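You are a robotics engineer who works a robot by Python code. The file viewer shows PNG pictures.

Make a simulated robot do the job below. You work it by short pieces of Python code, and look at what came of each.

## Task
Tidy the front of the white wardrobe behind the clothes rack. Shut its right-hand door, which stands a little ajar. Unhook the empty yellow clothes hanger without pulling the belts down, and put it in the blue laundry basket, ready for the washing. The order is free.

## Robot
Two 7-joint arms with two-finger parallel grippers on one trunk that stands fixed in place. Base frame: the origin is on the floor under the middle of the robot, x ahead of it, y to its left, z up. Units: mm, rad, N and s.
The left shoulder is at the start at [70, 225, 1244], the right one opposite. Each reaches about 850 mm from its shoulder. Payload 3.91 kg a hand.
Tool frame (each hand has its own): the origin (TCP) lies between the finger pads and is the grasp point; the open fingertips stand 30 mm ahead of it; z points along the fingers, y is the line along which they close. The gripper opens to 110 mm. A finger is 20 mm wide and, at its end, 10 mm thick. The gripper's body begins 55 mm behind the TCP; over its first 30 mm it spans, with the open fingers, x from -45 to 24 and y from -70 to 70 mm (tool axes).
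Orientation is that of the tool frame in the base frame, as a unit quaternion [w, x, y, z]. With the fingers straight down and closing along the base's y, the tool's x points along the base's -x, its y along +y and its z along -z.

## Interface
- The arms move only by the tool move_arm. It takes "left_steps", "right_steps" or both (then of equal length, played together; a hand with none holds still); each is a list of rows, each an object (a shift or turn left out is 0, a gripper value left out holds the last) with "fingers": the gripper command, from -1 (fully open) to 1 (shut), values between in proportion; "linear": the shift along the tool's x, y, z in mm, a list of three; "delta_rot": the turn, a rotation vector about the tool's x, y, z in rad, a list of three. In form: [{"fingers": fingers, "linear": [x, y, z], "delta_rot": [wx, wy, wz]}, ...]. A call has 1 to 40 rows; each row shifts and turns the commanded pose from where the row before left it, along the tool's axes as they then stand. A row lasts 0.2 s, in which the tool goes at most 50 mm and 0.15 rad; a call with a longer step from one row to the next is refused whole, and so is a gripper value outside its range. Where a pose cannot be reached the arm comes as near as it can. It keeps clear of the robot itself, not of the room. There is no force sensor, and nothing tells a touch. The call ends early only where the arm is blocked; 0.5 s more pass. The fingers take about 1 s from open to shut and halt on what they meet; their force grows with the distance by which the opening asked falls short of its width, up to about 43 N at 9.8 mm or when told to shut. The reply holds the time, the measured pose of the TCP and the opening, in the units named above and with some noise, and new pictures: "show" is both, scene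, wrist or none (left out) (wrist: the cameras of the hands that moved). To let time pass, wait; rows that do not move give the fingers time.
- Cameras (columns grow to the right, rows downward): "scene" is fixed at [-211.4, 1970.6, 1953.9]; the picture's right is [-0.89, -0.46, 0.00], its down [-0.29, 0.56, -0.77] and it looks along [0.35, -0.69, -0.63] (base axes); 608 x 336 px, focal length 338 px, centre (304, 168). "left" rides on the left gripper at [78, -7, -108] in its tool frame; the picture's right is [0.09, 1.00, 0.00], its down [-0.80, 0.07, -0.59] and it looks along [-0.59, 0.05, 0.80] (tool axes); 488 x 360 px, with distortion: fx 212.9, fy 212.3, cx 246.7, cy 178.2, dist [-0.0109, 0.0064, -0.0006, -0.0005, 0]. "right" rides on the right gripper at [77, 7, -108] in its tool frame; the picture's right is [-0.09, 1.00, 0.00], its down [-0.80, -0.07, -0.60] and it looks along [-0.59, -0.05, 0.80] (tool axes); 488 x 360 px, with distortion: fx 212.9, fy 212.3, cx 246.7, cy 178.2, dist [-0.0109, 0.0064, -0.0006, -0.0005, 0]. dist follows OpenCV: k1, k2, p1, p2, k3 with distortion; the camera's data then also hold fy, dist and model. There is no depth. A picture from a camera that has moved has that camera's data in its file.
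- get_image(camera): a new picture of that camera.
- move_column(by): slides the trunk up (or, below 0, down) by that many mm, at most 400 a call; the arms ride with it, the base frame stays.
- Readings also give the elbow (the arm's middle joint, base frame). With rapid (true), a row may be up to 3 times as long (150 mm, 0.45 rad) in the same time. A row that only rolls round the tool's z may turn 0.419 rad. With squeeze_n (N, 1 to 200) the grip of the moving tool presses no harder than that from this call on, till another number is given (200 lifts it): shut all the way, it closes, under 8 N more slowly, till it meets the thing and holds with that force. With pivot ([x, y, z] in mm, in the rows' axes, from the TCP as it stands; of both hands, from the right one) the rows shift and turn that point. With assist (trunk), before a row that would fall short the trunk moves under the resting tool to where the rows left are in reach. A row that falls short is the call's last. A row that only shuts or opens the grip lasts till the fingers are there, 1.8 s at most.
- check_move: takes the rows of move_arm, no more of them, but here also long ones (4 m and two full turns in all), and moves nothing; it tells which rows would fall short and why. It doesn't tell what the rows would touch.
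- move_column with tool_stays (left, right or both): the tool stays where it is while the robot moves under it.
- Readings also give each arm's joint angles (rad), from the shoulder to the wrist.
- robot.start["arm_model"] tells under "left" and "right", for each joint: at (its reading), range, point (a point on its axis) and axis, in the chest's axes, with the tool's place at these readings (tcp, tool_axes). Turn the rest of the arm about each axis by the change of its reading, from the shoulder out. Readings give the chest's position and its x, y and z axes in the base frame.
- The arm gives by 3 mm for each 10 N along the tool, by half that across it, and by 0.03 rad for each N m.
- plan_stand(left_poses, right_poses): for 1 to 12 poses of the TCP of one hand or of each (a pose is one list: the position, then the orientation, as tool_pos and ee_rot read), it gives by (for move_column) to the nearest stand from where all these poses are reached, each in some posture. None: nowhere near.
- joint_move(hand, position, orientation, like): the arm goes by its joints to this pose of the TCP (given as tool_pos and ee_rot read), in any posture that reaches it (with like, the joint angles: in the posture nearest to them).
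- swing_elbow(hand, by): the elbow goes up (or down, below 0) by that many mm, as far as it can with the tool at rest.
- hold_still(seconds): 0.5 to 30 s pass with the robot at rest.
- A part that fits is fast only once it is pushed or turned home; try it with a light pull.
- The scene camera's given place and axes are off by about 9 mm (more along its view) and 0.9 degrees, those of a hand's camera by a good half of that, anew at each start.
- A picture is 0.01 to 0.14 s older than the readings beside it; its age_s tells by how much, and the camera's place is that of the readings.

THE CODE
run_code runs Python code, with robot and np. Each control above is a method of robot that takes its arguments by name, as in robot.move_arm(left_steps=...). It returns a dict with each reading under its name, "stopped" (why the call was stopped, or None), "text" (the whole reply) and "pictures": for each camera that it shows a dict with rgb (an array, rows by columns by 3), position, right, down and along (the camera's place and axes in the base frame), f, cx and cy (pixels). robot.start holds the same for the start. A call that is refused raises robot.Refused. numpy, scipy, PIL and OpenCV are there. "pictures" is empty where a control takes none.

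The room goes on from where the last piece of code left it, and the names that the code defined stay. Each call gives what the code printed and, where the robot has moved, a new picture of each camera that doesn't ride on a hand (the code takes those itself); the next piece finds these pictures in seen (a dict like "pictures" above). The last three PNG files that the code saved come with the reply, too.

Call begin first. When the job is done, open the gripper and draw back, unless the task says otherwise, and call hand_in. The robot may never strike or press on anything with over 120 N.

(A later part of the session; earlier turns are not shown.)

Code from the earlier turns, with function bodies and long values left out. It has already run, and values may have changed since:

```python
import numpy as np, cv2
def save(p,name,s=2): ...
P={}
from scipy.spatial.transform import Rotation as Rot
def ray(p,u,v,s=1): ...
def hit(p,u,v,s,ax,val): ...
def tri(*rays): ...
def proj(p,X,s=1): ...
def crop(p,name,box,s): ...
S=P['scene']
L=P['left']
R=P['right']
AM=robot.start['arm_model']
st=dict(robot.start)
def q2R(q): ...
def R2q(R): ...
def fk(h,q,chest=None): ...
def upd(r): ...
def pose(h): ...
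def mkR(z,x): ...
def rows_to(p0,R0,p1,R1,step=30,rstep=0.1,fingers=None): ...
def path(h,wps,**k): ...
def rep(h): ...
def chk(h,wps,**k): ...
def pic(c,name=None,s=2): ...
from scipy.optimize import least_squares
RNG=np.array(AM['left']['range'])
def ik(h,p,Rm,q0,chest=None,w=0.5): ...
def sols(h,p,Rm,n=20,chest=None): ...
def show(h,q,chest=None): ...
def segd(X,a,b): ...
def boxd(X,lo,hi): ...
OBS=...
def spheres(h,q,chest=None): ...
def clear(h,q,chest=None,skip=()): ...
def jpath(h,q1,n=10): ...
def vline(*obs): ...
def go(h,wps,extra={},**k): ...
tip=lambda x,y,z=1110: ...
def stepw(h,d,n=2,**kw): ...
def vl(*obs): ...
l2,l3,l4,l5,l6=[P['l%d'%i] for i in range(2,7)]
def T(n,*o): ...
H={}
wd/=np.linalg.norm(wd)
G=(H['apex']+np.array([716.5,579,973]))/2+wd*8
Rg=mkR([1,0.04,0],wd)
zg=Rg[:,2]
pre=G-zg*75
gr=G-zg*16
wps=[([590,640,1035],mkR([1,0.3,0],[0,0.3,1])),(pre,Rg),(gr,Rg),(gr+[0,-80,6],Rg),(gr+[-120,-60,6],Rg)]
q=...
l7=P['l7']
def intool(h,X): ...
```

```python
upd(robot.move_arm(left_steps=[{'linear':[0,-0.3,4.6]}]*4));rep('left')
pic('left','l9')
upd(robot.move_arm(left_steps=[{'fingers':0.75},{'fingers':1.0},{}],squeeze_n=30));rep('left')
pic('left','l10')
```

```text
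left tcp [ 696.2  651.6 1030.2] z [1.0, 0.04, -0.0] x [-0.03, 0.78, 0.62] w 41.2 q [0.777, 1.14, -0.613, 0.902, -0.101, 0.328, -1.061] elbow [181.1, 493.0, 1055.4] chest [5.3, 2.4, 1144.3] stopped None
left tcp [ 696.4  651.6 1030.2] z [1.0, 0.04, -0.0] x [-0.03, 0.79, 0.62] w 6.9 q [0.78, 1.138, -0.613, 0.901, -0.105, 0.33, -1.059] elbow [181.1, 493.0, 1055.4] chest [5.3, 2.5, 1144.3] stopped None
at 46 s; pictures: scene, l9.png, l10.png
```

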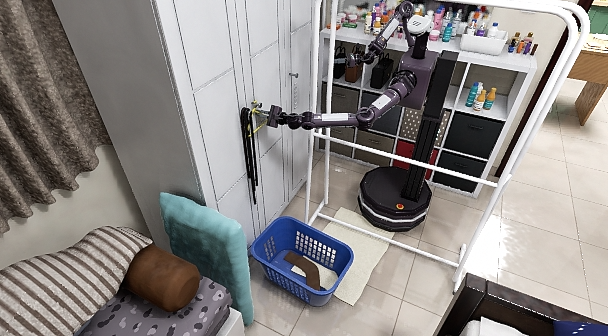

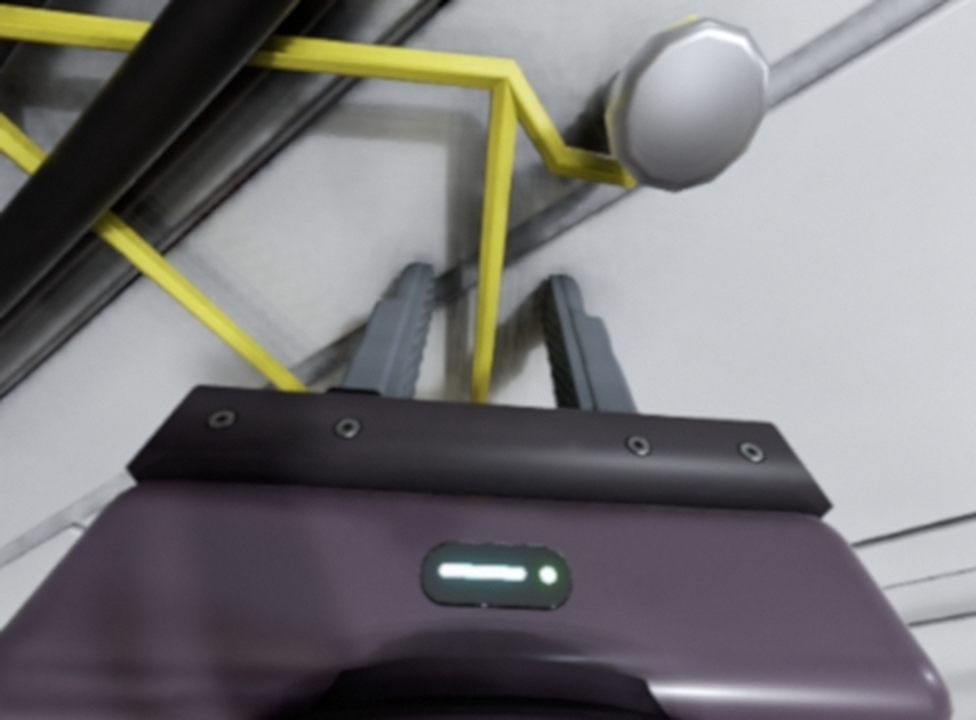

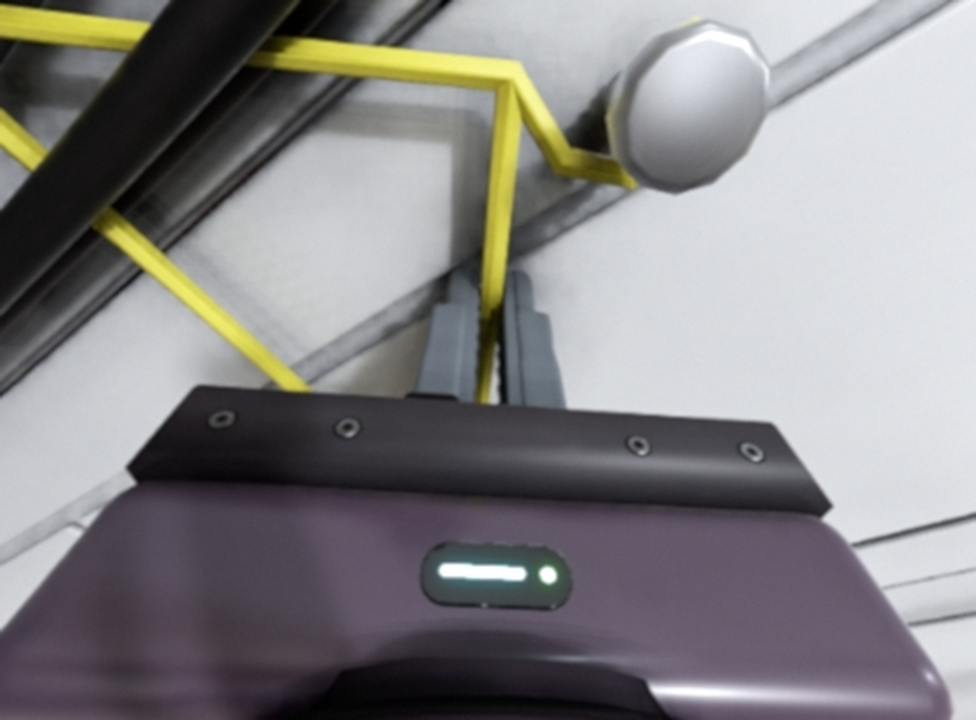

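```python
pg,Rgr=pose('left')
HT={k:intool('left',v) for k,v in H.items()};HT['R2']=intool('left',[716,583,953])
print(HT)
stepw('left',[-0.5,0,5],2);stepw('left',[0,-30,0],6);rep('left');pic('left','l11')
```

```text
{'apex': array([76.3,  1.1, 15.5]), 'h1': array([57.8, 16.6, 15.2]), 'h2': array([55.4, 36.7, 14.4]), 'h3': array([72. , 52.6, 12.5]), 'tip': array([90. , 39.6, 14.6]), 'L1': array([  74.5, -126.5,   15.7]), 'L2': array([  59.8, -138.5,   18.6]), 'R1': array([-94.3,  -0.3,  18.2]), 'R2': array([-102.2,  -17.8,   17.1])}
left tcp [ 698.   622.3 1036.3] z [1.0, 0.04, -0.0] x [-0.03, 0.79, 0.62] w 6.9 q [0.691, 1.182, -0.581, 1.059, -0.059, 0.227, -1.007] elbow [162.5, 497.2, 1060.8] chest [5.1, 2.3, 1144.3] stopped None
at 49 s; pictures: scene, l11.png
```

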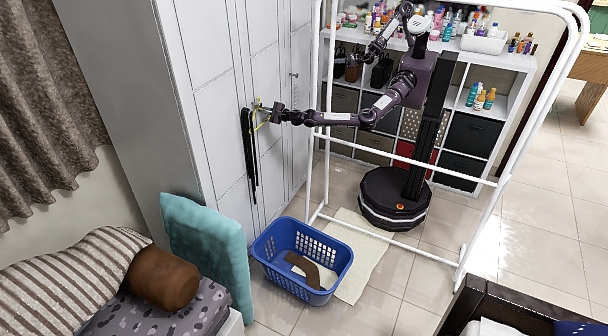

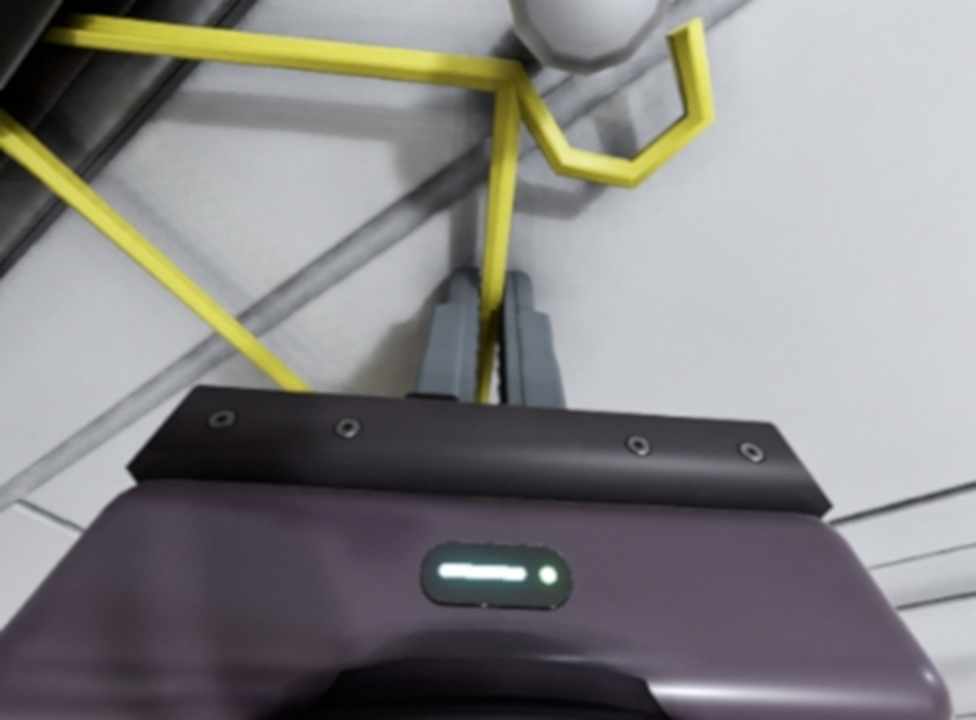

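```python
stepw('left',[-2,-50,0],8);rep('left');print(clear('left',st['left_joint angles']));pic('left','l12')
s=pic('scene');crop(s,'a.png',(220,70,340,220),6)
```

```text
left tcp [ 694.9  572.4 1036.7] z [1.0, 0.04, -0.0] x [-0.03, 0.78, 0.62] w 6.9 q [0.585, 1.22, -0.56, 1.262, 0.016, 0.079, -0.962] elbow [147.9, 502.1, 1057.9] chest [5.2, 2.2, 1144.3] stopped None
[(3, 'ward', 'fing'), (103, 'upB', 'wrist'), (208, 'mid', 'upper')]
at 51 s; pictures: scene, l12.png, a.png
```

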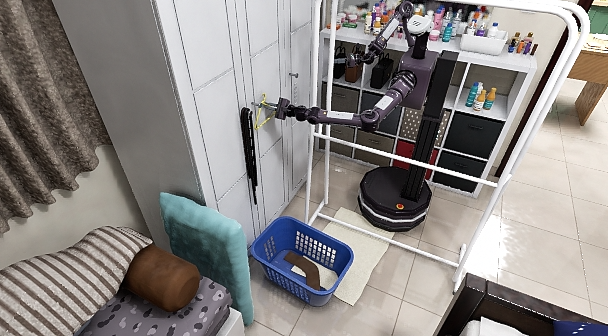

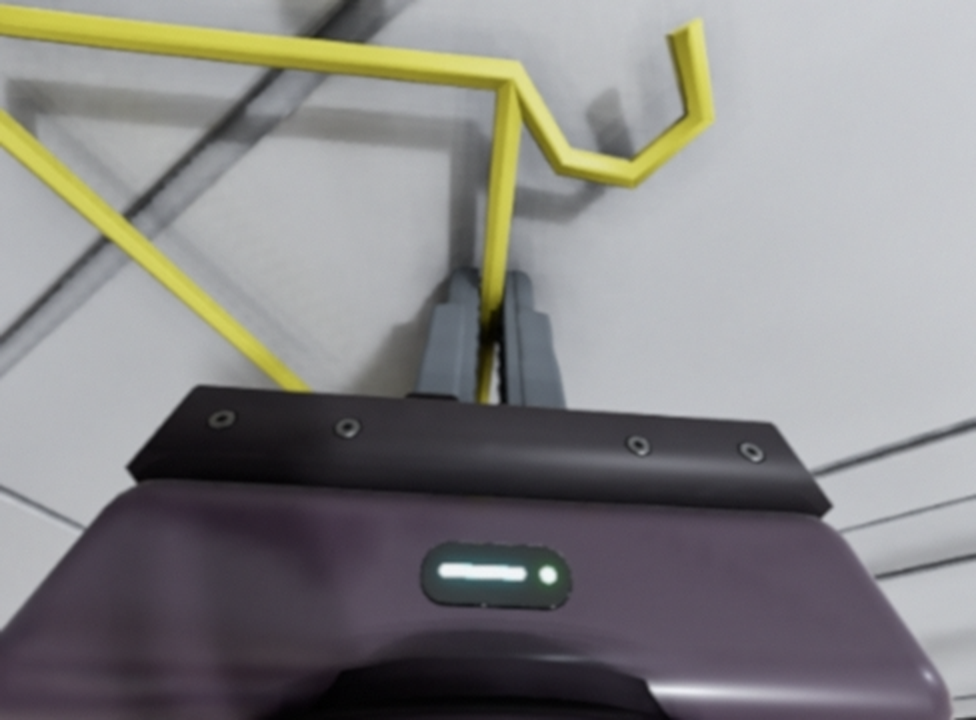

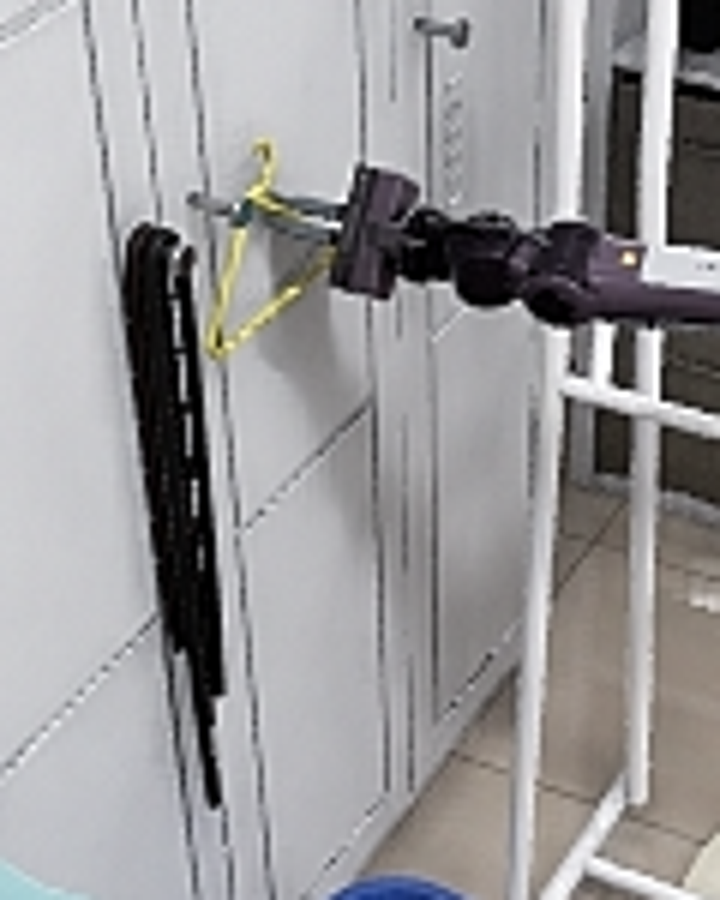

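```python
go('left',[([620,575,1036],Rgr),([540,630,1040],Rgr)],step=15);pic('left','l13')
l1=P['l1']
print('sock end',tri(ray(l1,546,175,2),ray(L,618,162,2),ray(S,718,637,2.5)))
print('sock toe',tri(ray(l1,648,52,2),ray(L,720,45,2)))
print('cloth corner',tri(ray(l1,586,148,2),ray(L,655,135,2),ray(S,728,675,2.5)))
print('cross end',tri(ray(l1,212,309,2),ray(R,668,234,2),ray(S,802,310,2.5)))
print('mid end',tri(ray(l1,315,270,2),ray(L,500,250,2),ray(R,772,205,2)))
print('foot T',tri(ray(l1,390,155,2),ray(L,475,140,2),ray(R,605,124,2)))
print('upA foot',tri(ray(l1,337,141,2),ray(L,427,126,2),ray(R,560,121,2)))
print('upB foot',tri(ray(l1,440,168,2),ray(R,652,130,2)))
for zz in (230,260,290):
    print(zz,[hit(l1,u,v,2,2,zz).round().tolist() for u,v in((506,220),(535,258),(610,266),(655,250),(757,20),(548,10))])
    print('  S',[hit(S,u,v,2.5,2,zz).round().tolist() for u,v in((690,550),(720,541),(628,625),(645,655),(790,738),(830,725),(885,640),(870,612))])
    print('  L',[hit(L,u,v,2,2,zz).round().tolist() for u,v in((589,195),(610,232),(690,243),(725,228),(838,10),(650,5))])
crop(S,'a.png',(240,205,365,315),7)
```

```text
left tcp [ 540.7  629.4 1038.4] z [1.0, 0.04, -0.0] x [-0.03, 0.78, 0.62] w 6.9 q [0.098, 1.881, -0.888, 1.522, 0.782, 0.026, -0.325] elbow [74.6, 514.1, 1222.5] chest [3.9, 2.7, 1144.7] stopped None
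   clear [(150, 'upB', 'body'), (159, 'ward', 'fing'), (256, 'cross', 'body')]
sock end (array([516.8, 746. ,   2.9]), array([18.1, 13.1, 30.4]))
sock toe (array([203.8, 936.5,   1.2]), array([0.7, 0.7]))
cloth corner (array([437. , 838. ,   0.2]), array([14.3, 13.8, 28.1]))
cross end (array([532.9, 250.1, 787.2]), array([15.1,  4. , 16.1]))
mid end (array([482. , 380.9, 786.5]), array([25.3,  6.7, 18.9]))
foot T (array([485.1, 318.7,  33.4]), array([ 5.2,  8.9, 13.8]))
upA foot (array([459.8, 189.9,  58.2]), array([ 6.3, 11.3, 17.5]))
upB foot (array([513.6, 449.9,  31.5]), array([12.2, 12.2]))
230 [[559.0, 628.0, 230.0], [649.0, 712.0, 230.0], [654.0, 907.0, 230.0], [601.0, 1009.0, 230.0], [141.0, 1059.0, 230.0], [161.0, 665.0, 230.0]]
  S [[667.0, 678.0, 230.0], [610.0, 613.0, 230.0], [676.0, 962.0, 230.0], [590.0, 1016.0, 230.0], [187.0, 1052.0, 230.0], [121.0, 983.0, 230.0], [92.0, 713.0, 230.0], [156.0, 650.0, 230.0]]
  L [[546.0, 626.0, 230.0], [638.0, 704.0, 230.0], [649.0, 933.0, 230.0], [600.0, 1012.0, 230.0], [136.0, 1058.0, 230.0], [161.0, 669.0, 230.0]]
260 [[550.0, 627.0, 260.0], [637.0, 708.0, 260.0], [641.0, 897.0, 260.0], [590.0, 996.0, 260.0], [143.0, 1045.0, 260.0], [163.0, 663.0, 260.0]]
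  S [[651.0, 701.0, 260.0], [596.0, 636.0, 260.0], [661.0, 979.0, 260.0], [576.0, 1033.0, 260.0], [180.0, 1068.0, 260.0], [115.0, 1000.0, 260.0], [87.0, 734.0, 260.0], [150.0, 673.0, 260.0]]
  L [[539.0, 619.0, 260.0], [628.0, 695.0, 260.0], [639.0, 918.0, 260.0], [590.0, 995.0, 260.0], [139.0, 1040.0, 260.0], [163.0, 661.0, 260.0]]
290 [[540.0, 625.0, 290.0], [624.0, 704.0, 290.0], [628.0, 887.0, 290.0], [579.0, 983.0, 290.0], [146.0, 1030.0, 290.0], [165.0, 660.0, 290.0]]
  S [[636.0, 723.0, 290.0], [582.0, 660.0, 290.0], [645.0, 997.0, 290.0], [563.0, 1050.0, 290.0], [173.0, 1084.0, 290.0], [109.0, 1017.0, 290.0], [82.0, 756.0, 290.0], [143.0, 696.0, 290.0]]
  L [[531.0, 612.0, 290.0], [618.0, 686.0, 290.0], [628.0, 902.0, 290.0], [581.0, 978.0, 290.0], [142.0, 1021.0, 290.0], [166.0, 652.0, 290.0]]
at 54 s; pictures: scene, l13.png, a.png
```

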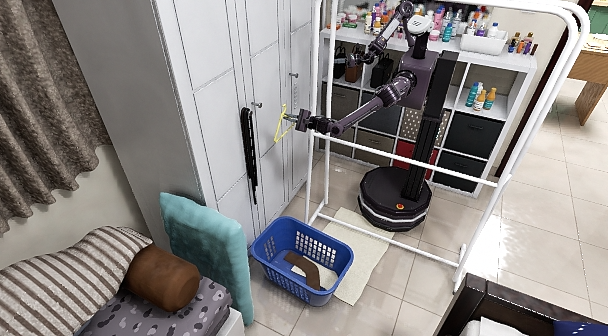

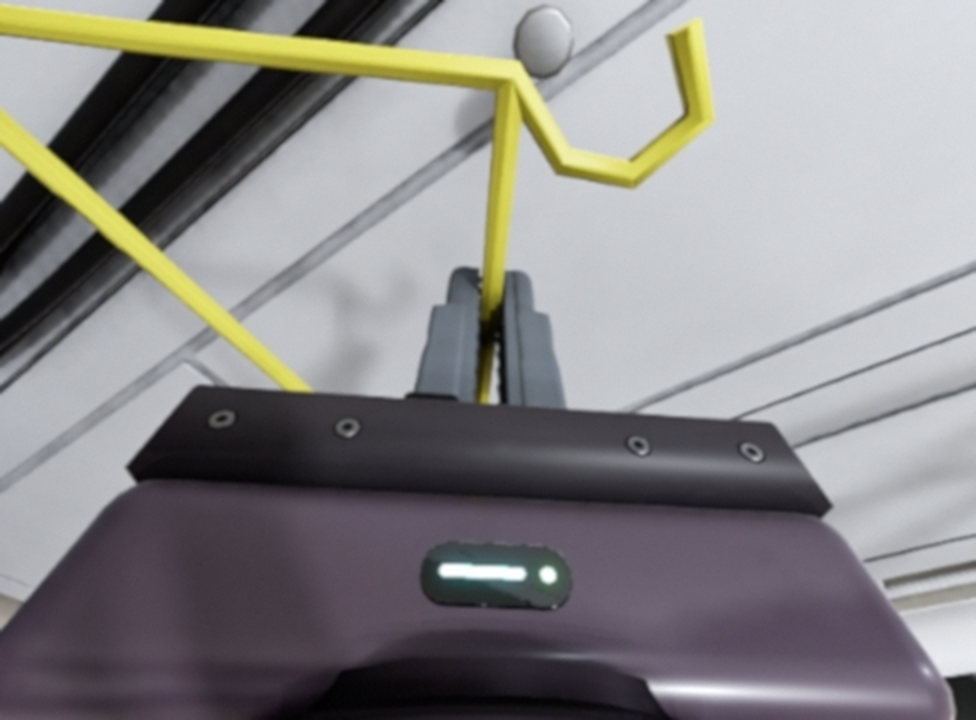

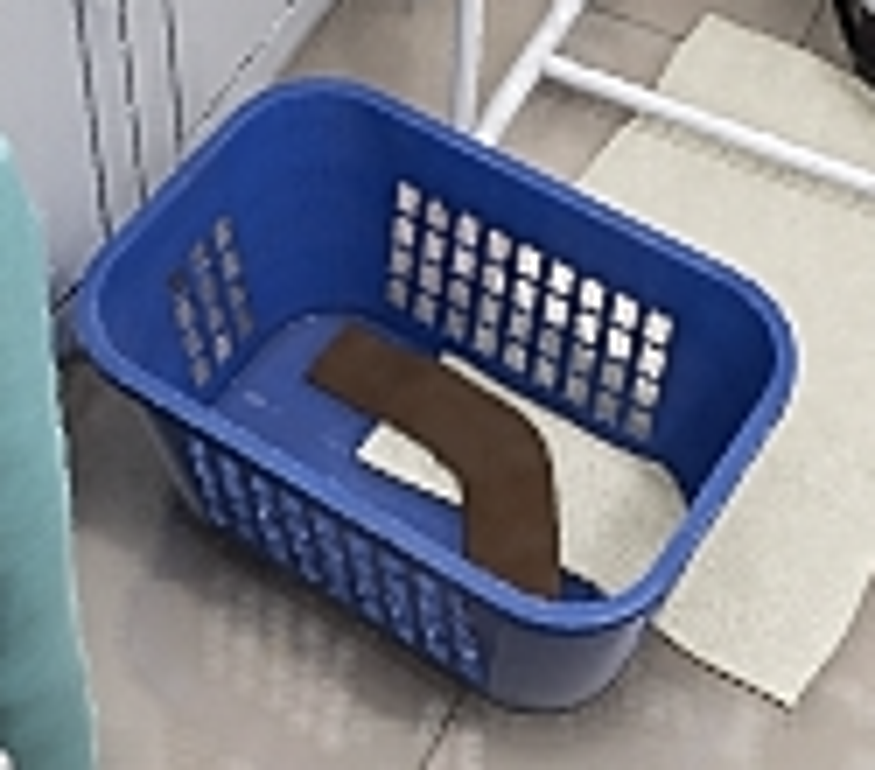

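```python
# fast FK
def rodr(a,t):
    K=np.array([[0,-a[2],a[1]],[a[2],0,-a[0]],[-a[1],a[0],0]]);return np.eye(3)+np.sin(t)*K+(1-np.cos(t))*K@K
MM={h:(np.array(AM[h]['point']),np.array([np.array(a)/np.linalg.norm(a) for a in AM[h]['axis']]),np.array(AM[h]['at']),np.array(AM[h]['tcp']),Rot.from_matrix(np.array(AM[h]['tool_axes']).T).as_matrix()) for h in AM}
def fk(h,q,chest=None):
    Pn,Ax,at,tcp,TA=MM[h];Rm=np.eye(3);t=np.zeros(3);pts=[];axs=[]
    for i in range(7):
        p=Pn[i];pts.append(Rm@p+t);axs.append(Rm@Ax[i]);Ri=rodr(Ax[i],q[i]-at[i]);t=t+Rm@(p-Ri@p);Rm=Rm@Ri
    c=np.array(st['chest position'] if chest is None else chest);A=np.array(st['chest axes']).T
    return np.array(pts)@A.T+c,A@(Rm@tcp+t)+c,A@Rm@TA,np.array(axs)@A.T
hp=[]
for a,b in (('apex','R1'),('R1','R2'),('R2','L2'),('L2','L1'),('L1','apex'),('apex','h1'),('h1','h2'),('h2','h3'),('h3','tip')):
    n=max(2,int(np.linalg.norm(HT[a]-HT[b])/25))
    hp+=[HT[a]+(HT[b]-HT[a])*s for s in np.linspace(0,1,n,endpoint=False)]
hp=np.array(hp+[HT['tip']]);print(hp.mean(0))
HOLD=True
def spheres(h,q,chest=None):
    pts,t,T_,_=fk(h,q,chest);X=[];r=[];nm=[]
    for a,b,rad,n in((1,3,60,'upper'),(3,4,52,'fore'),(4,5,46,'wrist'),(5,6,45,'w7')):
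        for s in np.linspace(0,1,10):X.append(pts[a]*(1-s)+pts[b]*s);r.append(rad);nm.append(n)
    for l,rad,n in [([0,0,-110],45,'hand'),([-10,45,-80],38,'body'),([-10,-45,-80],38,'body'),([-10,45,-110],35,'body'),([-10,-45,-110],35,'body'),([78,0,-115],32,'cam'),([0,20,-25],14,'fing'),([0,-20,-25],14,'fing'),([0,0,18],12,'fing')]:
        X.append(t+T_@np.array(l));r.append(rad);nm.append(n)
    if h=='left' and HOLD:
        X+=list(t+hp@T_.T);r+=[4]*len(hp);nm+=['hanger']*len(hp)
    return np.array(X),np.array(r),nm
BC=np.array([367,838.]);BA=-0.11;BH=255
def basket(X):
    c,s=np.cos(BA),np.sin(BA);d=X[:,:2]-BC;u=d[:,0]*c+d[:,1]*s;v=-d[:,0]*s+d[:,1]*c
    z=np.clip(X[:,2],0,BH)/BH;a=215+z*(265-215);b=125+z*(175-125);rr=80
    qx=np.abs(u)-a+rr;qy=np.abs(v)-b+rr
    sd=np.hypot(np.maximum(qx,0),np.maximum(qy,0))+np.minimum(np.maximum(qx,qy),0)-rr
    return np.hypot(sd,np.maximum(X[:,2]-BH,0))-10
OBS['basket']=basket
OBS['mid']=lambda X:segd(X,[-500,385,790],[500,385,790])-16
OBS['upA']=lambda X:segd(X,[485,195,0],[500,245,1580])-16
OBS['upB']=lambda X:segd(X,[490,445,0],[495,390,790])-16
OBS['upB2']=lambda X:segd(X,[495,390,790],[505,385,1580])-16
OBS['low']=lambda X:segd(X,[-500,320,35],[490,320,35])-16
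OBS['base']=lambda X:np.hypot(np.maximum(np.hypot(X[:,0],X[:,1])-290,0),np.maximum(X[:,2]-300,0))
OBS['knobs']=lambda X:np.minimum(segd(X,[680,280,1100],[730,280,1100])-18,boxd(X,[675,670,400],[730,810,1130]))
CH=[4,2,515]
def place_opt(q0,zt):
    def f(q):
        pts,t,T_,_=fk('left',q,CH);X,r,nm=spheres('left',q,CH)
        hc=t+T_@hp.mean(0)
        res=[(t[2]-zt)*0.5,(hc[0]-330)*0.05,(hc[1]-820)*0.1]+list(30*T_[:2,2])
        res+=list(np.maximum(0,28-(basket(X)-r)))+list(np.maximum(0,60-(OBS['mid'](X)-r)))+list(np.maximum(0,25-(X[:,2]-r)))
        res+=list(200*np.maximum(0,0.15-np.minimum(q-RNG[:,0],RNG[:,1]-q)))+[200*max(0,0.35-q[3])]
        return np.array(res)
    s=least_squares(f,q0,bounds=(RNG[:,0],RNG[:,1]),max_nfev=80);return s.x,s.cost
np.random.seed(0);res=[]
for i in range(14):
    q0=np.array([np.random.uniform(0.5,2.5),1.1,np.random.uniform(-2,2),0.6,np.random.uniform(-1,1),np.random.uniform(-1,1),np.random.uniform(-2.5,2.5)])
    res.append(place_opt(q0,50))
for q,c in sorted(res,key=lambda a:a[1]):
    pts,t,T_,_=fk('left',q,CH);show('left',q,CH);print('    ',round(c),t.round(),np.round(T_[:,2],2).tolist(),np.round(T_[:,0],2).tolist(),(t+T_@hp.mean(0)).round(),clear('left',q,CH))
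```

```text
[ 22.2 -29.6  16.3]
[0.58, 1.27, -1.18, 0.35, -0.79, 0.36, -2.85] elb [136. 506. 429.] w5 [245. 746. 319.] w6 [237. 782. 253.] marg 0.15
     105 [265. 828.  71.] [0.15, 0.24, -0.96] [0.86, -0.51, 0.01] [301. 845.  64.] [(25, 'basket', 'fore'), (131, 'base', 'upper'), (234, 'mid', 'upper')]
[0.22, 1.21, -0.17, 0.34, -0.91, -0.14, 2.85] elb [114. 504. 412.] w5 [212. 756. 320.] w6 [233. 775. 251.] marg 0.15
     119 [261. 832.  71.] [0.15, 0.3, -0.94] [0.82, -0.57, -0.05] [298. 846.  65.] [(25, 'basket', 'fore'), (123, 'base', 'upper'), (238, 'mid', 'upper')]
[2.68, 1.71, 1.66, 0.59, 0.62, 0.75, -0.13] elb [ 45. 519. 459.] w5 [-22. 745. 297.] w6 [  3. 791. 243.] marg 0.29
     139 [ 15. 790.  54.] [0.06, -0.01, -1.0] [0.53, 0.85, 0.03] [  2. 824.  37.] [(28, 'basket', 'hanger'), (140, 'base', 'upper'), (224, 'mid', 'upper')]
[0.58, 1.22, -0.87, 0.35, -0.89, -0.02, -1.57] elb [146. 501. 423.] w5 [271. 738. 323.] w6 [276. 763. 253.] marg 0.31
     150 [287. 827.  74.] [0.05, 0.34, -0.94] [0.57, 0.76, 0.31] [276. 866.  70.] [(26, 'basket', 'fore'), (129, 'base', 'upper'), (236, 'mid', 'upper')]
[0.83, 1.21, -1.48, 0.35, -0.73, 0.34, 0.05] elb [163. 499. 432.] w5 [292. 729. 323.] w6 [290. 770. 260.] marg 0.31
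     194 [323. 826.  82.] [0.17, 0.3, -0.94] [-0.63, 0.77, 0.13] [289. 831.  60.] [(24, 'basket', 'fore'), (132, 'base', 'upper'), (234, 'mid', 'upper')]
[1.08, 0.97, 2.42, 0.35, 0.78, 0.13, 2.16] elb [202. 481. 427.] w5 [273. 737. 322.] w6 [295. 763. 255.] marg 0.15
     195 [326. 829.  80.] [0.16, 0.35, -0.92] [-0.58, 0.79, 0.2] [292. 837.  59.] [(24, 'basket', 'fore'), (130, 'base', 'upper'), (222, 'upB', 'upper')]
[0.87, 1.28, -2.25, 0.35, -0.15, 0.81, 2.85] elb [140. 508. 440.] w5 [213. 753. 313.] w6 [221. 816. 273.] marg 0.15
     243 [247. 852.  88.] [0.14, 0.19, -0.97] [-0.31, -0.92, -0.22] [270. 824.  70.] [(22, 'basket', 'cam'), (135, 'base', 'upper'), (231, 'mid', 'upper')]
[0.93, 1.05, 2.42, 0.34, 0.74, -0.08, -2.2] elb [172. 492. 421.] w5 [212. 756. 319.] w6 [223. 788. 252.] marg 0.15
     293 [264. 869.  86.] [0.22, 0.43, -0.88] [-0.53, -0.7, -0.47] [280. 844.  59.] [(22, 'basket', 'cam'), (128, 'base', 'upper'), (237, 'mid', 'upper')]
[1.48, 1.51, -2.18, 1.44, -0.88, -0.01, 0.94] elb [105. 523. 500.] w5 [321. 564. 318.] w6 [320. 570. 243.] marg 0.38
     309 [316. 586.  54.] [-0.02, 0.08, -1.0] [-0.82, 0.56, 0.06] [281. 576.  37.] [(26, 'basket', 'hanger'), (103, 'upB', 'hanger'), (152, 'base', 'upper')]
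[0.98, 1.03, 2.42, 0.35, 0.83, 0.03, 2.04] elb [182. 489. 422.] w5 [230. 751. 319.] w6 [244. 776. 250.] marg 0.15
     2533 [275. 840.  74.] [0.16, 0.34, -0.93] [-0.47, 0.85, 0.23] [242. 853.  55.] [(-6, 'basket', 'hanger'), (128, 'base', 'upper'), (236, 'mid', 'upper')]
[0.98, 1.03, 2.42, 0.35, 0.83, 0.03, 2.04] elb [182. 489. 422.] w5 [230. 751. 319.] w6 [244. 776. 250.] marg 0.15
     2533 [275. 840.  74.] [0.16, 0.34, -0.93] [-0.47, 0.85, 0.23] [242. 853.  55.] [(-6, 'basket', 'hanger'), (128, 'base', 'upper'), (236, 'mid', 'upper')]
[0.54, 0.99, 1.23, 0.32, 0.35, -1.24, -2.86] elb [154. 485. 390.] w5 [224. 753. 318.] w6 [216. 825. 299.] marg 0.14
     2615 [246. 843. 112.] [0.16, 0.09, -0.98] [-0.44, 0.9, 0.02] [213. 852.  91.] [(-4, 'basket', 'hanger'), (113, 'base', 'upper'), (241, 'mid', 'upper')]
[-0.18, 0.08, 1.3, 1.13, 0.26, 0.77, -1.22] elb [ 22. 269. 222.] w5 [ 65. 520.  92.] w6 [ 59. 591.  67.] marg 0.49
     3795 [ 85. 764. 142.] [0.14, 0.91, 0.39] [-0.99, 0.16, -0.03] [ 68. 793. 120.] [(-60, 'base', 'upper'), (-8, 'basket', 'hanger'), (75, 'low', 'fore')]
[0.29, -0.13, 1.74, 1.42, -0.2, 0.55, -1.01] elb [153. 204. 226.] w5 [135. 468. 118.] w6 [143. 540.  99.] marg 0.27
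     6570 [131. 723. 147.] [-0.06, 0.97, 0.25] [-0.64, 0.16, -0.76] [138. 749. 117.] [(-60, 'base', 'upper'), (-19, 'basket', 'fing'), (66, 'low', 'fore')]
at 54 s; pictures: none, as the robot has not moved
```

```python
pr=np.array([580,-190,1170.]);Rr=mkR([1,0.05,-0.15],[0,0,1])
qr,e=ik('right',pr,Rr,[2.6,0.0,-2.5,2.1,-0.3,-0.8,0.0]);show('right',qr);print(e)
jpath('right',qr,5)
for q in sols('right',pr,Rr,12): show('right',q)
```

```text
[2.75, 0.81, -2.55, 2.23, -0.52, -0.73, -0.53] elb [ 169. -434. 1337.] w5 [ 345. -227. 1249.] w6 [ 392. -199. 1198.] marg 0.02
0.004236781581096174
0.0 [ 519.   29. 1134.] [0.89, 0.45, -0.09] [ 229. -292. 1391.] [(122, 'shelf', 'upper'), (156, 'upA', 'body'), (183, 'ward', 'fing')]
0.2 [ 540.  -15. 1151.] [0.93, 0.36, -0.08] [ 219. -323. 1387.] [(95, 'shelf', 'upper'), (161, 'ward', 'fing'), (184, 'upA', 'body')]
0.4 [ 557.  -59. 1163.] [0.96, 0.28, -0.08] [ 208. -354. 1379.] [(68, 'shelf', 'upper'), (144, 'ward', 'fing'), (218, 'upA', 'body')]
0.6 [ 569. -104. 1171.] [0.98, 0.2, -0.09] [ 195. -382. 1369.] [(40, 'shelf', 'upper'), (133, 'ward', 'fing'), (254, 'upA', 'body')]
0.8 [ 577. -148. 1173.] [0.99, 0.12, -0.12] [ 182. -409. 1354.] [(11, 'shelf', 'upper'), (139, 'ward', 'fing'), (291, 'upA', 'body')]
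1.0 [ 580. -190. 1170.] [0.99, 0.05, -0.15] [ 169. -434. 1337.] [(-17, 'shelf', 'upper'), (159, 'ward', 'fing'), (327, 'upA', 'body')]
[1.45, 1.11, -1.08, 2.21, -0.85, -0.92, -1.06] elb [ 220. -485. 1136.] w5 [ 354. -253. 1234.] w6 [ 392. -199. 1198.] marg 0.3
[1.16, 1.03, -0.76, 2.21, -0.9, -0.97, -1.18] elb [ 228. -475. 1093.] w5 [ 357. -258. 1228.] w6 [ 392. -199. 1198.] marg 0.31
[0.52, 0.26, -0.04, 2.23, -0.57, -1.24, -2.37] elb [ 232. -300.  903.] w5 [ 364. -250. 1151.] w6 [ 392. -199. 1198.] marg 0.28
[0.5, -0.3, -0.14, 2.22, 0.76, -1.21, 2.26] elb [ 226. -134.  904.] w5 [ 357. -147. 1158.] w6 [ 392. -199. 1198.] marg 0.11
[1.47, 1.11, -1.1, 2.21, -0.85, -0.92, -1.05] elb [ 219. -486. 1139.] w5 [ 354. -253. 1234.] w6 [ 392. -199. 1198.] marg 0.3
[0.51, 0.23, -0.04, 2.23, -0.51, -1.25, -2.45] elb [ 230. -292.  899.] w5 [ 363. -246. 1147.] w6 [ 392. -199. 1198.] marg 0.28
[-0.33, 2.41, 0.51, 2.23, -0.47, -0.72, -0.46] elb [ 163. -417. 1357.] w5 [ 344. -224. 1250.] w6 [ 392. -199. 1198.] marg 0.15
[0.52, -0.38, -0.12, 2.21, 0.84, -1.19, 2.11] elb [ 226. -111.  914.] w5 [ 357. -141. 1167.] w6 [ 392. -199. 1198.] marg 0.02
at 54 s; pictures: none, as the robot has not moved
```

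```python
qr0=np.array(st['right_joint angles'])
def f(q):
    X,r,nm=spheres('right',q);pts,t,T_,_=fk('right',q)
    return np.r_[np.maximum(0,X[20:,1]+r[20:]+20)*0.3,np.maximum(0,100-(OBS['shelf'](X-[0,0,600])-r)),np.maximum(0,100-(730-X[:,0]-r)),np.maximum(0,1120-X[:,2])*0.3,np.maximum(0,480-t[0])*0.3,200*np.maximum(0,0.12-np.minimum(q-RNG[:,0],RNG[:,1]-q)),10*(q-qr0)]
qr=least_squares(f,qr0,bounds=(RNG[:,0],RNG[:,1])).x;show('right',qr);jpath('right',qr,5)
print(clear('right',qr,CH))
```

```text
[2.67, 0.28, -2.45, 2.22, -0.72, -0.88, -0.37] elb [ 216. -295. 1399.] w5 [ 331. -105. 1219.] w6 [ 374. -104. 1158.] marg 0.12
0.0 [ 519.   29. 1134.] [0.89, 0.45, -0.09] [ 229. -292. 1391.] [(122, 'shelf', 'upper'), (156, 'upA', 'body'), (183, 'ward', 'fing')]
0.2 [ 530.    8. 1132.] [0.92, 0.39, -0.1] [ 227. -292. 1393.] [(122, 'shelf', 'upper'), (167, 'upA', 'body'), (172, 'ward', 'fing')]
0.4 [ 540.  -13. 1132.] [0.94, 0.32, -0.1] [ 224. -293. 1394.] [(121, 'shelf', 'upper'), (161, 'ward', 'fing'), (181, 'upA', 'body')]
0.6 [ 548.  -35. 1134.] [0.96, 0.26, -0.1] [ 221. -294. 1396.] [(121, 'shelf', 'upper'), (152, 'ward', 'fing'), (196, 'upA', 'body')]
0.8 [ 556.  -58. 1137.] [0.98, 0.19, -0.1] [ 219. -294. 1397.] [(121, 'shelf', 'upper'), (145, 'ward', 'fing'), (214, 'upA', 'body')]
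1.0 [ 562.  -81. 1141.] [0.99, 0.12, -0.09] [ 216. -295. 1399.] [(121, 'shelf', 'upper'), (138, 'ward', 'fing'), (232, 'upA', 'body')]
[(99, 'shelf', 'upper'), (138, 'ward', 'fing'), (155, 'base', 'upper')]
at 54 s; pictures: none, as the robot has not moved
```

```python
import time
def jgo(h,q):
    _,t,T_,_=fk(h,q)
    r=upd(robot.joint_move(hand=h,position=[float(a) for a in t],orientation=R2q(T_),like=[float(a) for a in q]))
    rep(h);print('   dq',np.round(np.array(st[h+'_joint angles'])-q,2).tolist(),clear(h,st[h+'_joint angles']));return r
jgo('right',qr)
XR,rR,_=spheres('right',st['right_joint angles']);XR=XR-np.array(st['chest position'])
def dists(q,ch):
    X,r,nm=spheres('left',q,ch);ch=np.array(ch)
    d=np.min([f(X) for k,f in OBS.items() if k!='basket'],0)-r
    db=basket(X)-r
    Y=X-ch
    ds=boxd(Y,[-220,-160,-330],[110,160,300])-r;ds[:12]=999
    dr=(np.linalg.norm(Y[:,None]-XR[None],axis=2)-rR[None]).min(1)-r
    # hanger against own upper arm / forearm
    dh=np.full(len(X),999.);dh[49:]=(np.linalg.norm(X[49:,None]-X[None,:20],axis=2)-r[None,:20]).min(1)
    return X,r,d,db,ds,dr,dh
def pen(q,ch,m=85):
    X,r,d,db,ds,dr,dh=dists(q,ch)
    g=lambda a:np.linalg.norm(np.maximum(0,a))
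    return np.r_[g(m-d),g(70-db),g(50-ds),g(60-dr),g(50-dh),300*np.maximum(0,0.15-np.minimum(q-RNG[:,0],RNG[:,1]-q))]
C1=np.array(st['chest position']);C2=np.array([4,2,525.])
qplace=np.array([0.58,1.22,-0.87,0.35,-0.89,-0.02,-1.57])
_,tp,Tp,_=fk('left',qplace,CH)
qpre,e=ik('left',tp+[0,-20,290],Tp,[1.3,1.2,-1.5,1.0,-0.9,0.3,-1.57],C2);show('left',qpre,C2);print(e,clear('left',qpre,C2))
def ftuck(q):
    X,r,*_=dists(q,C1)
    return np.r_[pen(q,C1),pen(q,C2),np.linalg.norm(np.maximum(0,X[:,1]+r-305)),np.linalg.norm(np.maximum(0,(X[:,0]+r-420))),8*(q-qpre)]
for q0 in ([1.8,0.1,-1.7,1.8,-0.9,0.5,-1.5],[2.2,0.1,-2.2,2.0,0,0,-1.5],[1.3,0.1,-1.0,2.0,-1.0,1.0,-1.5]):
    s=least_squares(ftuck,np.array(q0,float),bounds=(RNG[:,0],RNG[:,1]),max_nfev=60);q=s.x
    show('left',q,C2);pts,t,T_,_=fk('left',q,C2);print(round(s.cost),t.round(),np.round(T_[:,2],2).tolist(),s.fun[:5],s.fun[12:17],s.fun[24:26])
```

```text
right tcp [ 563.4  -81.2 1141.3] z [0.99, 0.12, -0.09] x [0.03, 0.45, 0.89] w 0.0 q [2.656, 0.33, -2.416, 2.231, -0.744, -0.887, -0.407] elbow [218.9, -309.5, 1391.7] chest [4.0, 2.5, 1144.3] stopped None
   dq [-0.02, 0.05, 0.03, 0.01, -0.03, -0.01, -0.04] [(109, 'shelf', 'upper'), (141, 'ward', 'fing'), (235, 'upA', 'body')]
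[0.44, 1.74, -0.37, 0.9, -1.45, -0.14, -1.38] elb [ 69. 522. 572.] w5 [265. 725. 616.] w6 [276. 743. 544.] marg 0.02
0.022477954367994685 [(78, 'basket', 'hanger'), (161, 'mid', 'upper'), (165, 'base', 'upper')]
[1.17, 0.02, -1.59, 1.57, -0.06, 0.27, -2.59] elb [347. 212. 406.] w5 [371. -73. 392.] w6 [ 370. -147.  386.] marg 0.42
1647 [ 324. -331.  392.] [-0.25, -0.97, 0.03] [13.   0.   0.  17.4  0. ] [43.3  0.   0.  17.4  0. ] [0.  8.4]
[2.08, -0.07, -2.08, 2.17, 0.35, -0.76, -1.39] elb [336. 187. 662.] w5 [256. -19. 480.] w6 [220. -79. 453.] marg 0.33
479 [ 263. -262.  424.] [0.22, -0.96, -0.15] [0.  0.  2.6 2.7 0. ] [5.3 0.  2.6 2.7 0. ] [0. 0.]
[1.03, 0.09, -0.26, 2.19, -0.84, 0.54, -1.17] elb [337. 247. 387.] w5 [338. 172. 663.] w6 [331. 106. 696.] marg 0.33
200 [219. -32. 764.] [-0.59, -0.72, 0.36] [2.  0.  0.  0.1 0. ] [5.4 0.  0.  0.1 0. ] [2.8 0. ]
at 56 s; pictures: scene
```

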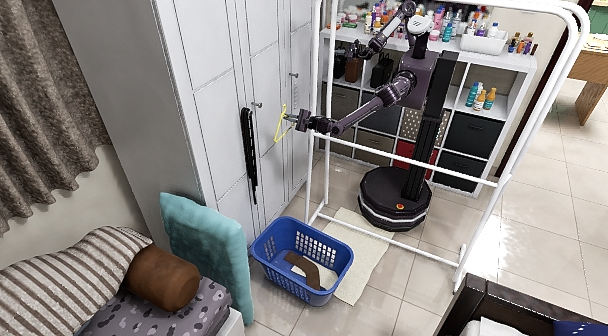

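```python
qpre,e=ik('left',tp+[0,-20,260],Tp,[1.3,1.2,-1.5,1.0,-0.5,0.5,-1.57],C2,w=3);qpre,e=ik('left',tp+[0,-20,260],Tp,qpre,C2);show('left',qpre,C2);print(e,clear('left',qpre,C2))
def marg(x):
    X,r,d,db,ds,dr,dh=dists(x[:7],[4,2,x[7]*300]);return np.array([d.min(),db.min(),ds.min(),dr.min(),dh.min()])
TH=np.array([60,40,35,45,35])
ok=lambda x:(marg(x)>=TH).all()
W=np.array([1,1,0.8,0.8,0.4,0.4,0.2,0.8])
lo=np.r_[RNG[:,0]+0.12,525/300];hi=np.r_[RNG[:,1]-0.12,1144/300];lo[6]=-2.5;hi[6]=0.5;lo[3]=0.4
xs=np.r_[st['left_joint angles'],1144/300];xg=np.r_[qpre,525/300]
print(marg(xs),marg(xg))
def edge(a,b,res=0.06):
    n=int(np.linalg.norm((b-a)*W)/res)+1
    return all(ok(a+(b-a)*s) for s in np.linspace(0,1,n+1)[1:])
def rrt(xs,xg,T=25):
    t0=time.time();A=([xs],[-1]);B=([xg],[-1]);flip=False
    def ext(Tr,x):
        i=int(np.argmin(np.linalg.norm((np.array(Tr[0])-x)*W,axis=1)));a=Tr[0][i];d=np.linalg.norm((x-a)*W)
        b=x if d<0.3 else a+(x-a)*0.3/d
        if edge(a,b):Tr[0].append(b);Tr[1].append(i);return 2 if d<0.3 else 1
        return 0
    while time.time()-t0<T:
        x=lo+np.random.rand(8)*(hi-lo)
        if ext(A,x):
            while True:
                s=ext(B,A[0][-1])
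                if s!=1:break
            if s==2:
                def tr(Tr):
                    o=[];i=len(Tr[0])-1
                    while i>=0:o.append(Tr[0][i]);i=Tr[1][i]
                    return o
                p=tr(A)[::-1]+tr(B)[1:];return p[::-1] if flip else p
        A,B=B,A;flip=not flip
    return None
def plen(p):return sum(np.linalg.norm((b-a)*W) for a,b in zip(p,p[1:]))
paths=[];t0=time.time()
while time.time()-t0<40:
    p=rrt(xs,xg,20)
    if p is not None:paths.append(p);print(len(p),plen(p),time.time()-t0)
```

```text
[1.04, 1.66, -0.88, 0.9, -1.45, -0.28, -1.42] elb [ 66. 525. 542.] w5 [258. 732. 586.] w6 [276. 743. 514.] marg 0.02
0.0020749936036226326 [(60, 'basket', 'hanger'), (165, 'base', 'upper'), (179, 'mid', 'upper')]
[114.2 696.5 323.7 317.3 229.9] [165.   59.8 357.3 317.3 227.8]
at 56 s; pictures: none, as the robot has not moved
```

```python
from scipy.sparse import lil_matrix
print('base top',hit(S,905,470,2.5,1,0),hit(S,1078,490,2.5,1,0),hit(S,1000,540,2.5,1,260),hit(S,1000,578,2.5,2,0), hit(R,470,28,2,2,250),hit(L,350,18,2,2,250))
def penx(x):
    return pen(x[:7],[4,2,x[7]*300],80)
def topt(way,N,nfev=25,fix=()):
    way=np.array(way);d=np.r_[0,np.cumsum(np.linalg.norm(np.diff(way,axis=0)*W,axis=1))]
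    X0=np.stack([np.interp(np.linspace(0,d[-1],N+2),d,way[:,j]) for j in range(8)],1)
    lb=np.tile(np.r_[RNG[:,0],520/300],N);ub=np.tile(np.r_[RNG[:,1],1150/300],N)
    def f(v):
        X=np.vstack([X0[0],v.reshape(N,8),X0[-1]])
        return np.r_[np.concatenate([penx(x) for x in X[1:-1]]),(np.diff(X,axis=0)*W*45).ravel()]
    sp=lil_matrix((12*N+8*(N+1),8*N),dtype=int)
    for i in range(N):
        sp[12*i:12*i+12,8*i:8*i+8]=1
        for j in range(8): sp[12*N+8*i+j,8*i+j]=1;sp[12*N+8*(i+1)+j,8*i+j]=1
    s=least_squares(f,np.clip(X0[1:-1].ravel(),lb+1e-3,ub-1e-3),bounds=(lb,ub),jac_sparsity=sp,max_nfev=nfev)
    return np.vstack([X0[0],s.x.reshape(N,8),X0[-1]]),s.cost
def showx(X):
    for i,x in enumerate(X):
        ch=[4,2,x[7]*300];pts,t,T_,_=fk('left',x[:7],ch)
        print(i,np.round(x[:7],2).tolist(),round(x[7]*300),'tcp',t.round(),np.round(T_[:,2],1).tolist(),'el',pts[3].round(),marg(x).round(),clear('left',x[:7],ch)[0][1:])
t0=time.time()
hi_=1144/300;lo_=525/300
way=[xs,[1.5,1.6,-1.9,2.0,0.3,0.2,-0.8,hi_],[2.2,0.8,-2.3,2.25,0,0.3,-1.0,hi_],[2.2,0.0,-2.2,2.2,-0.3,0,-1.3,hi_],[2.2,0.0,-2.2,2.2,-0.3,0,-1.3,lo_],[1.9,0.8,-2.2,2.25,-0.3,0.3,-1.3,lo_],[1.5,1.5,-1.7,1.7,-0.8,0.3,-1.4,lo_],xg]
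XT,c=topt(way,34,40);print(c,time.time()-t0);showx(XT)
```

```text
base top [283.5   0.  129. ] [-223.    -0.   264.2] [-71.8 260.  231.1] [-92.8 180.9   0. ] [262.3 -18.3 250. ] [235.5  57.  250. ]
3700.4228335208436 13.668124437332153
0 [0.1, 1.88, -0.89, 1.52, 0.78, 0.03, -0.32] 1144 tcp [ 538.  627. 1041.] [1.0, 0.0, -0.0] el [  76.  516. 1222.] [114. 696. 324. 317. 230.] ('knobs', 'fing')
1 [0.23, 1.85, -1.02, 1.59, 0.73, 0.03, -0.42] 1144 tcp [ 529.  610. 1007.] [1.0, 0.0, -0.1] el [  66.  518. 1210.] [125. 662. 322. 317. 230.] ('knobs', 'hanger')
2 [0.37, 1.81, -1.15, 1.65, 0.68, 0.04, -0.51] 1144 tcp [523. 585. 975.] [1.0, 0.0, -0.1] el [  59.  521. 1197.] [108. 631. 320. 317. 230.] ('upB2', 'hanger')
3 [0.5, 1.78, -1.27, 1.71, 0.64, 0.04, -0.61] 1144 tcp [520. 558. 950.] [1.0, -0.0, -0.1] el [  55.  523. 1185.] [ 82. 608. 317. 317. 230.] ('upB2', 'hanger')
4 [0.64, 1.77, -1.4, 1.73, 0.59, -0.01, -0.67] 1144 tcp [515. 562. 937.] [1.0, 0.0, -0.2] el [  49.  523. 1179.] [ 80. 595. 316. 317. 230.] ('cross', 'hanger')
5 [0.76, 1.79, -1.55, 1.76, 0.55, -0.1, -0.8] 1144 tcp [495. 572. 908.] [1.0, 0.1, -0.2] el [  40.  522. 1177.] [ 80. 564. 314. 317. 229.] ('cross', 'hanger')
6 [0.86, 1.8, -1.71, 1.84, 0.5, -0.21, -0.95] 1143 tcp [465. 566. 869.] [0.9, 0.2, -0.3] el [  31.  522. 1173.] [ 80. 522. 310. 317. 228.] ('cross', 'hanger')
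7 [0.96, 1.78, -1.84, 1.9, 0.46, -0.3, -1.03] 1141 tcp [452. 540. 833.] [0.9, 0.2, -0.4] el [  33.  523. 1161.] [ 79. 495. 300. 317. 227.] ('cross', 'hanger')
8 [1.1, 1.12, -1.91, 2.19, 0.02, 0.17, -0.67] 1093 tcp [341.  12. 787.] [0.2, -0.9, -0.3] el [ 199.  487. 1019.] [ 78. 689. 124. 207. 229.] ('cross', 'cam')
9 [1.21, 1.13, -2.02, 2.19, 0.0, 0.24, -0.53] 1130 tcp [329.  21. 823.] [0.1, -0.9, -0.3] el [ 202.  489. 1071.] [ 80. 720. 110. 213. 228.] ('upA', 'cam')
10 [1.47, 1.04, -2.1, 2.19, 0.03, 0.22, -0.59] 1108 tcp [369.  -5. 857.] [0.1, -0.9, -0.3] el [ 236.  475. 1081.] [ 80. 751. 152. 141. 228.] ('upA', 'cam')
11 [1.67, 0.95, -2.18, 2.2, 0.02, 0.21, -0.74] 1074 tcp [376. -22. 850.] [0.1, -0.9, -0.4] el [ 260.  459. 1081.] [ 80. 761. 169. 101. 228.] ('upA', 'fore')
12 [1.83, 0.81, -2.25, 2.22, -0.0, 0.21, -0.91] 1039 tcp [354. -46. 827.] [-0.0, -0.9, -0.4] el [ 285.  432. 1083.] [ 81. 772. 161.  73. 228.] ('upA', 'fore')
13 [1.91, 0.7, -2.27, 2.24, -0.1, 0.19, -0.98] 1005 tcp [328. -50. 775.] [-0.1, -0.8, -0.6] el [ 300.  408. 1071.] [ 89. 768. 146.  64. 229.] ('upA', 'fore')
14 [1.95, 0.61, -2.26, 2.24, -0.15, 0.15, -1.06] 969 tcp [319. -60. 731.] [-0.1, -0.8, -0.6] el [ 313.  383. 1051.] [ 93. 760. 135.  60. 229.] ('upA', 'fore')
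15 [1.98, 0.51, -2.24, 2.23, -0.19, 0.12, -1.13] 934 tcp [315. -71. 693.] [-0.1, -0.7, -0.7] el [ 323.  359. 1030.] [ 94. 751. 128.  60. 229.] ('upA', 'fore')
16 [2.01, 0.42, -2.22, 2.22, -0.23, 0.08, -1.2] 899 tcp [310. -83. 652.] [-0.1, -0.7, -0.7] el [ 330.  333. 1006.] [ 95. 726. 121.  60. 230.] ('upA', 'fore')
17 [2.03, 0.33, -2.2, 2.2, -0.26, 0.03, -1.27] 863 tcp [305. -96. 614.] [-0.1, -0.6, -0.8] el [335. 307. 980.] [ 94. 697. 114.  60. 230.] ('upA', 'fore')
18 [2.05, 0.25, -2.17, 2.19, -0.28, -0.01, -1.32] 827 tcp [ 305. -113.  581.] [-0.0, -0.6, -0.8] el [337. 285. 953.] [ 84. 669. 112.  60. 230.] ('mid', 'upper')
19 [2.06, 0.18, -2.13, 2.16, -0.29, -0.07, -1.36] 794 tcp [ 304. -135.  553.] [-0.0, -0.6, -0.8] el [339. 262. 925.] [ 79. 644. 109.  60. 230.] ('mid', 'upper')
20 [2.06, 0.12, -2.12, 2.17, -0.31, -0.12, -1.4] 753 tcp [ 289. -141.  505.] [0.0, -0.6, -0.8] el [340. 244. 885.] [ 77. 614.  95.  57. 230.] ('mid', 'upper')
21 [2.02, 0.09, -2.08, 2.16, -0.32, -0.2, -1.45] 692 tcp [ 283. -160.  445.] [0.0, -0.6, -0.8] el [346. 234. 813.] [ 71. 571.  88.  54. 229.] ('upA', 'upper')
22 [1.86, 0.21, -2.06, 2.09, -0.35, -0.28, -1.54] 626 tcp [ 337. -158.  376.] [0.1, -0.7, -0.7] el [358. 272. 702.] [ 68. 522. 131.  60. 228.] ('mid', 'upper')
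23 [1.86, 0.27, -2.03, 2.07, -0.35, -0.12, -1.56] 606 tcp [ 341. -153.  365.] [0.0, -0.7, -0.7] el [355. 288. 680.] [ 71. 495. 143.  54. 230.] ('mid', 'upper')
24 [1.78, 0.45, -2.0, 2.09, -0.38, -0.09, -1.79] 601 tcp [ 370. -117.  360.] [0.1, -0.7, -0.7] el [345. 339. 650.] [ 67. 440. 171.  50. 230.] ('base', 'body')
25 [1.76, 0.67, -2.04, 2.16, -0.37, -0.03, -1.56] 601 tcp [380. -56. 354.] [0.1, -0.7, -0.7] el [313. 399. 639.] [ 72. 398. 176.  50. 230.] ('base', 'body')
26 [1.65, 0.82, -2.01, 2.19, -0.24, -0.01, -1.61] 608 tcp [385. -48. 374.] [0.1, -0.8, -0.5] el [289. 431. 618.] [ 72. 364. 178.  56. 230.] ('base', 'hanger')
27 [1.39, 0.85, -1.88, 2.14, -0.05, 0.02, -1.58] 615 tcp [398. -69. 392.] [0.2, -0.9, -0.3] el [279. 437. 571.] [ 72. 323. 182.  62. 230.] ('upA', 'fore')
28 [1.13, 1.55, -1.9, 1.81, -0.69, 0.42, -0.9] 623 tcp [299. 350. 180.] [0.0, -0.6, -0.8] el [ 90. 525. 606.] [ 77. 169. 200. 317. 225.] ('upB', 'cam')
29 [1.15, 1.57, -1.9, 1.83, -0.79, 0.38, -1.18] 594 tcp [280. 356. 155.] [-0.1, -0.5, -0.8] el [ 86. 525. 580.] [ 80. 165. 212. 317. 226.] ('low', 'fing')
30 [1.12, 1.62, -1.8, 1.72, -0.88, 0.36, -1.51] 561 tcp [294. 432. 128.] [-0.0, -0.4, -0.9] el [ 74. 526. 555.] [ 80. 108. 275. 317. 226.] ('upB', 'cam')
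31 [1.07, 1.59, -1.7, 1.59, -0.95, 0.31, -1.82] 556 tcp [311. 484. 122.] [-0.0, -0.3, -1.0] el [ 83. 525. 546.] [ 79.  69. 316. 317. 227.] ('basket', 'body')
32 [1.29, 1.6, -1.25, 1.43, -0.9, 0.19, -1.49] 579 tcp [532. 586. 394.] [0.7, -0.1, -0.7] el [ 81. 526. 582.] [ 80.  69. 328. 317. 229.] ('basket', 'hanger')
33 [1.24, 1.63, -1.09, 1.24, -1.03, -0.01, -1.47] 564 tcp [485. 709. 412.] [0.6, 0.2, -0.8] el [ 73. 526. 573.] [ 99.  70. 340. 317. 230.] ('basket', 'hanger')
34 [1.15, 1.65, -0.98, 1.07, -1.23, -0.16, -1.42] 544 tcp [388. 781. 370.] [0.3, 0.4, -0.9] el [ 68. 525. 557.] [163.  70. 349. 317. 229.] ('basket', 'hanger')
35 [1.04, 1.66, -0.88, 0.9, -1.45, -0.28, -1.42] 525 tcp [287. 807. 336.] [0.1, 0.3, -0.9] el [ 66. 525. 542.] [165.  60. 357. 317. 228.] ('basket', 'hanger')
at 56 s; pictures: none, as the robot has not moved
```

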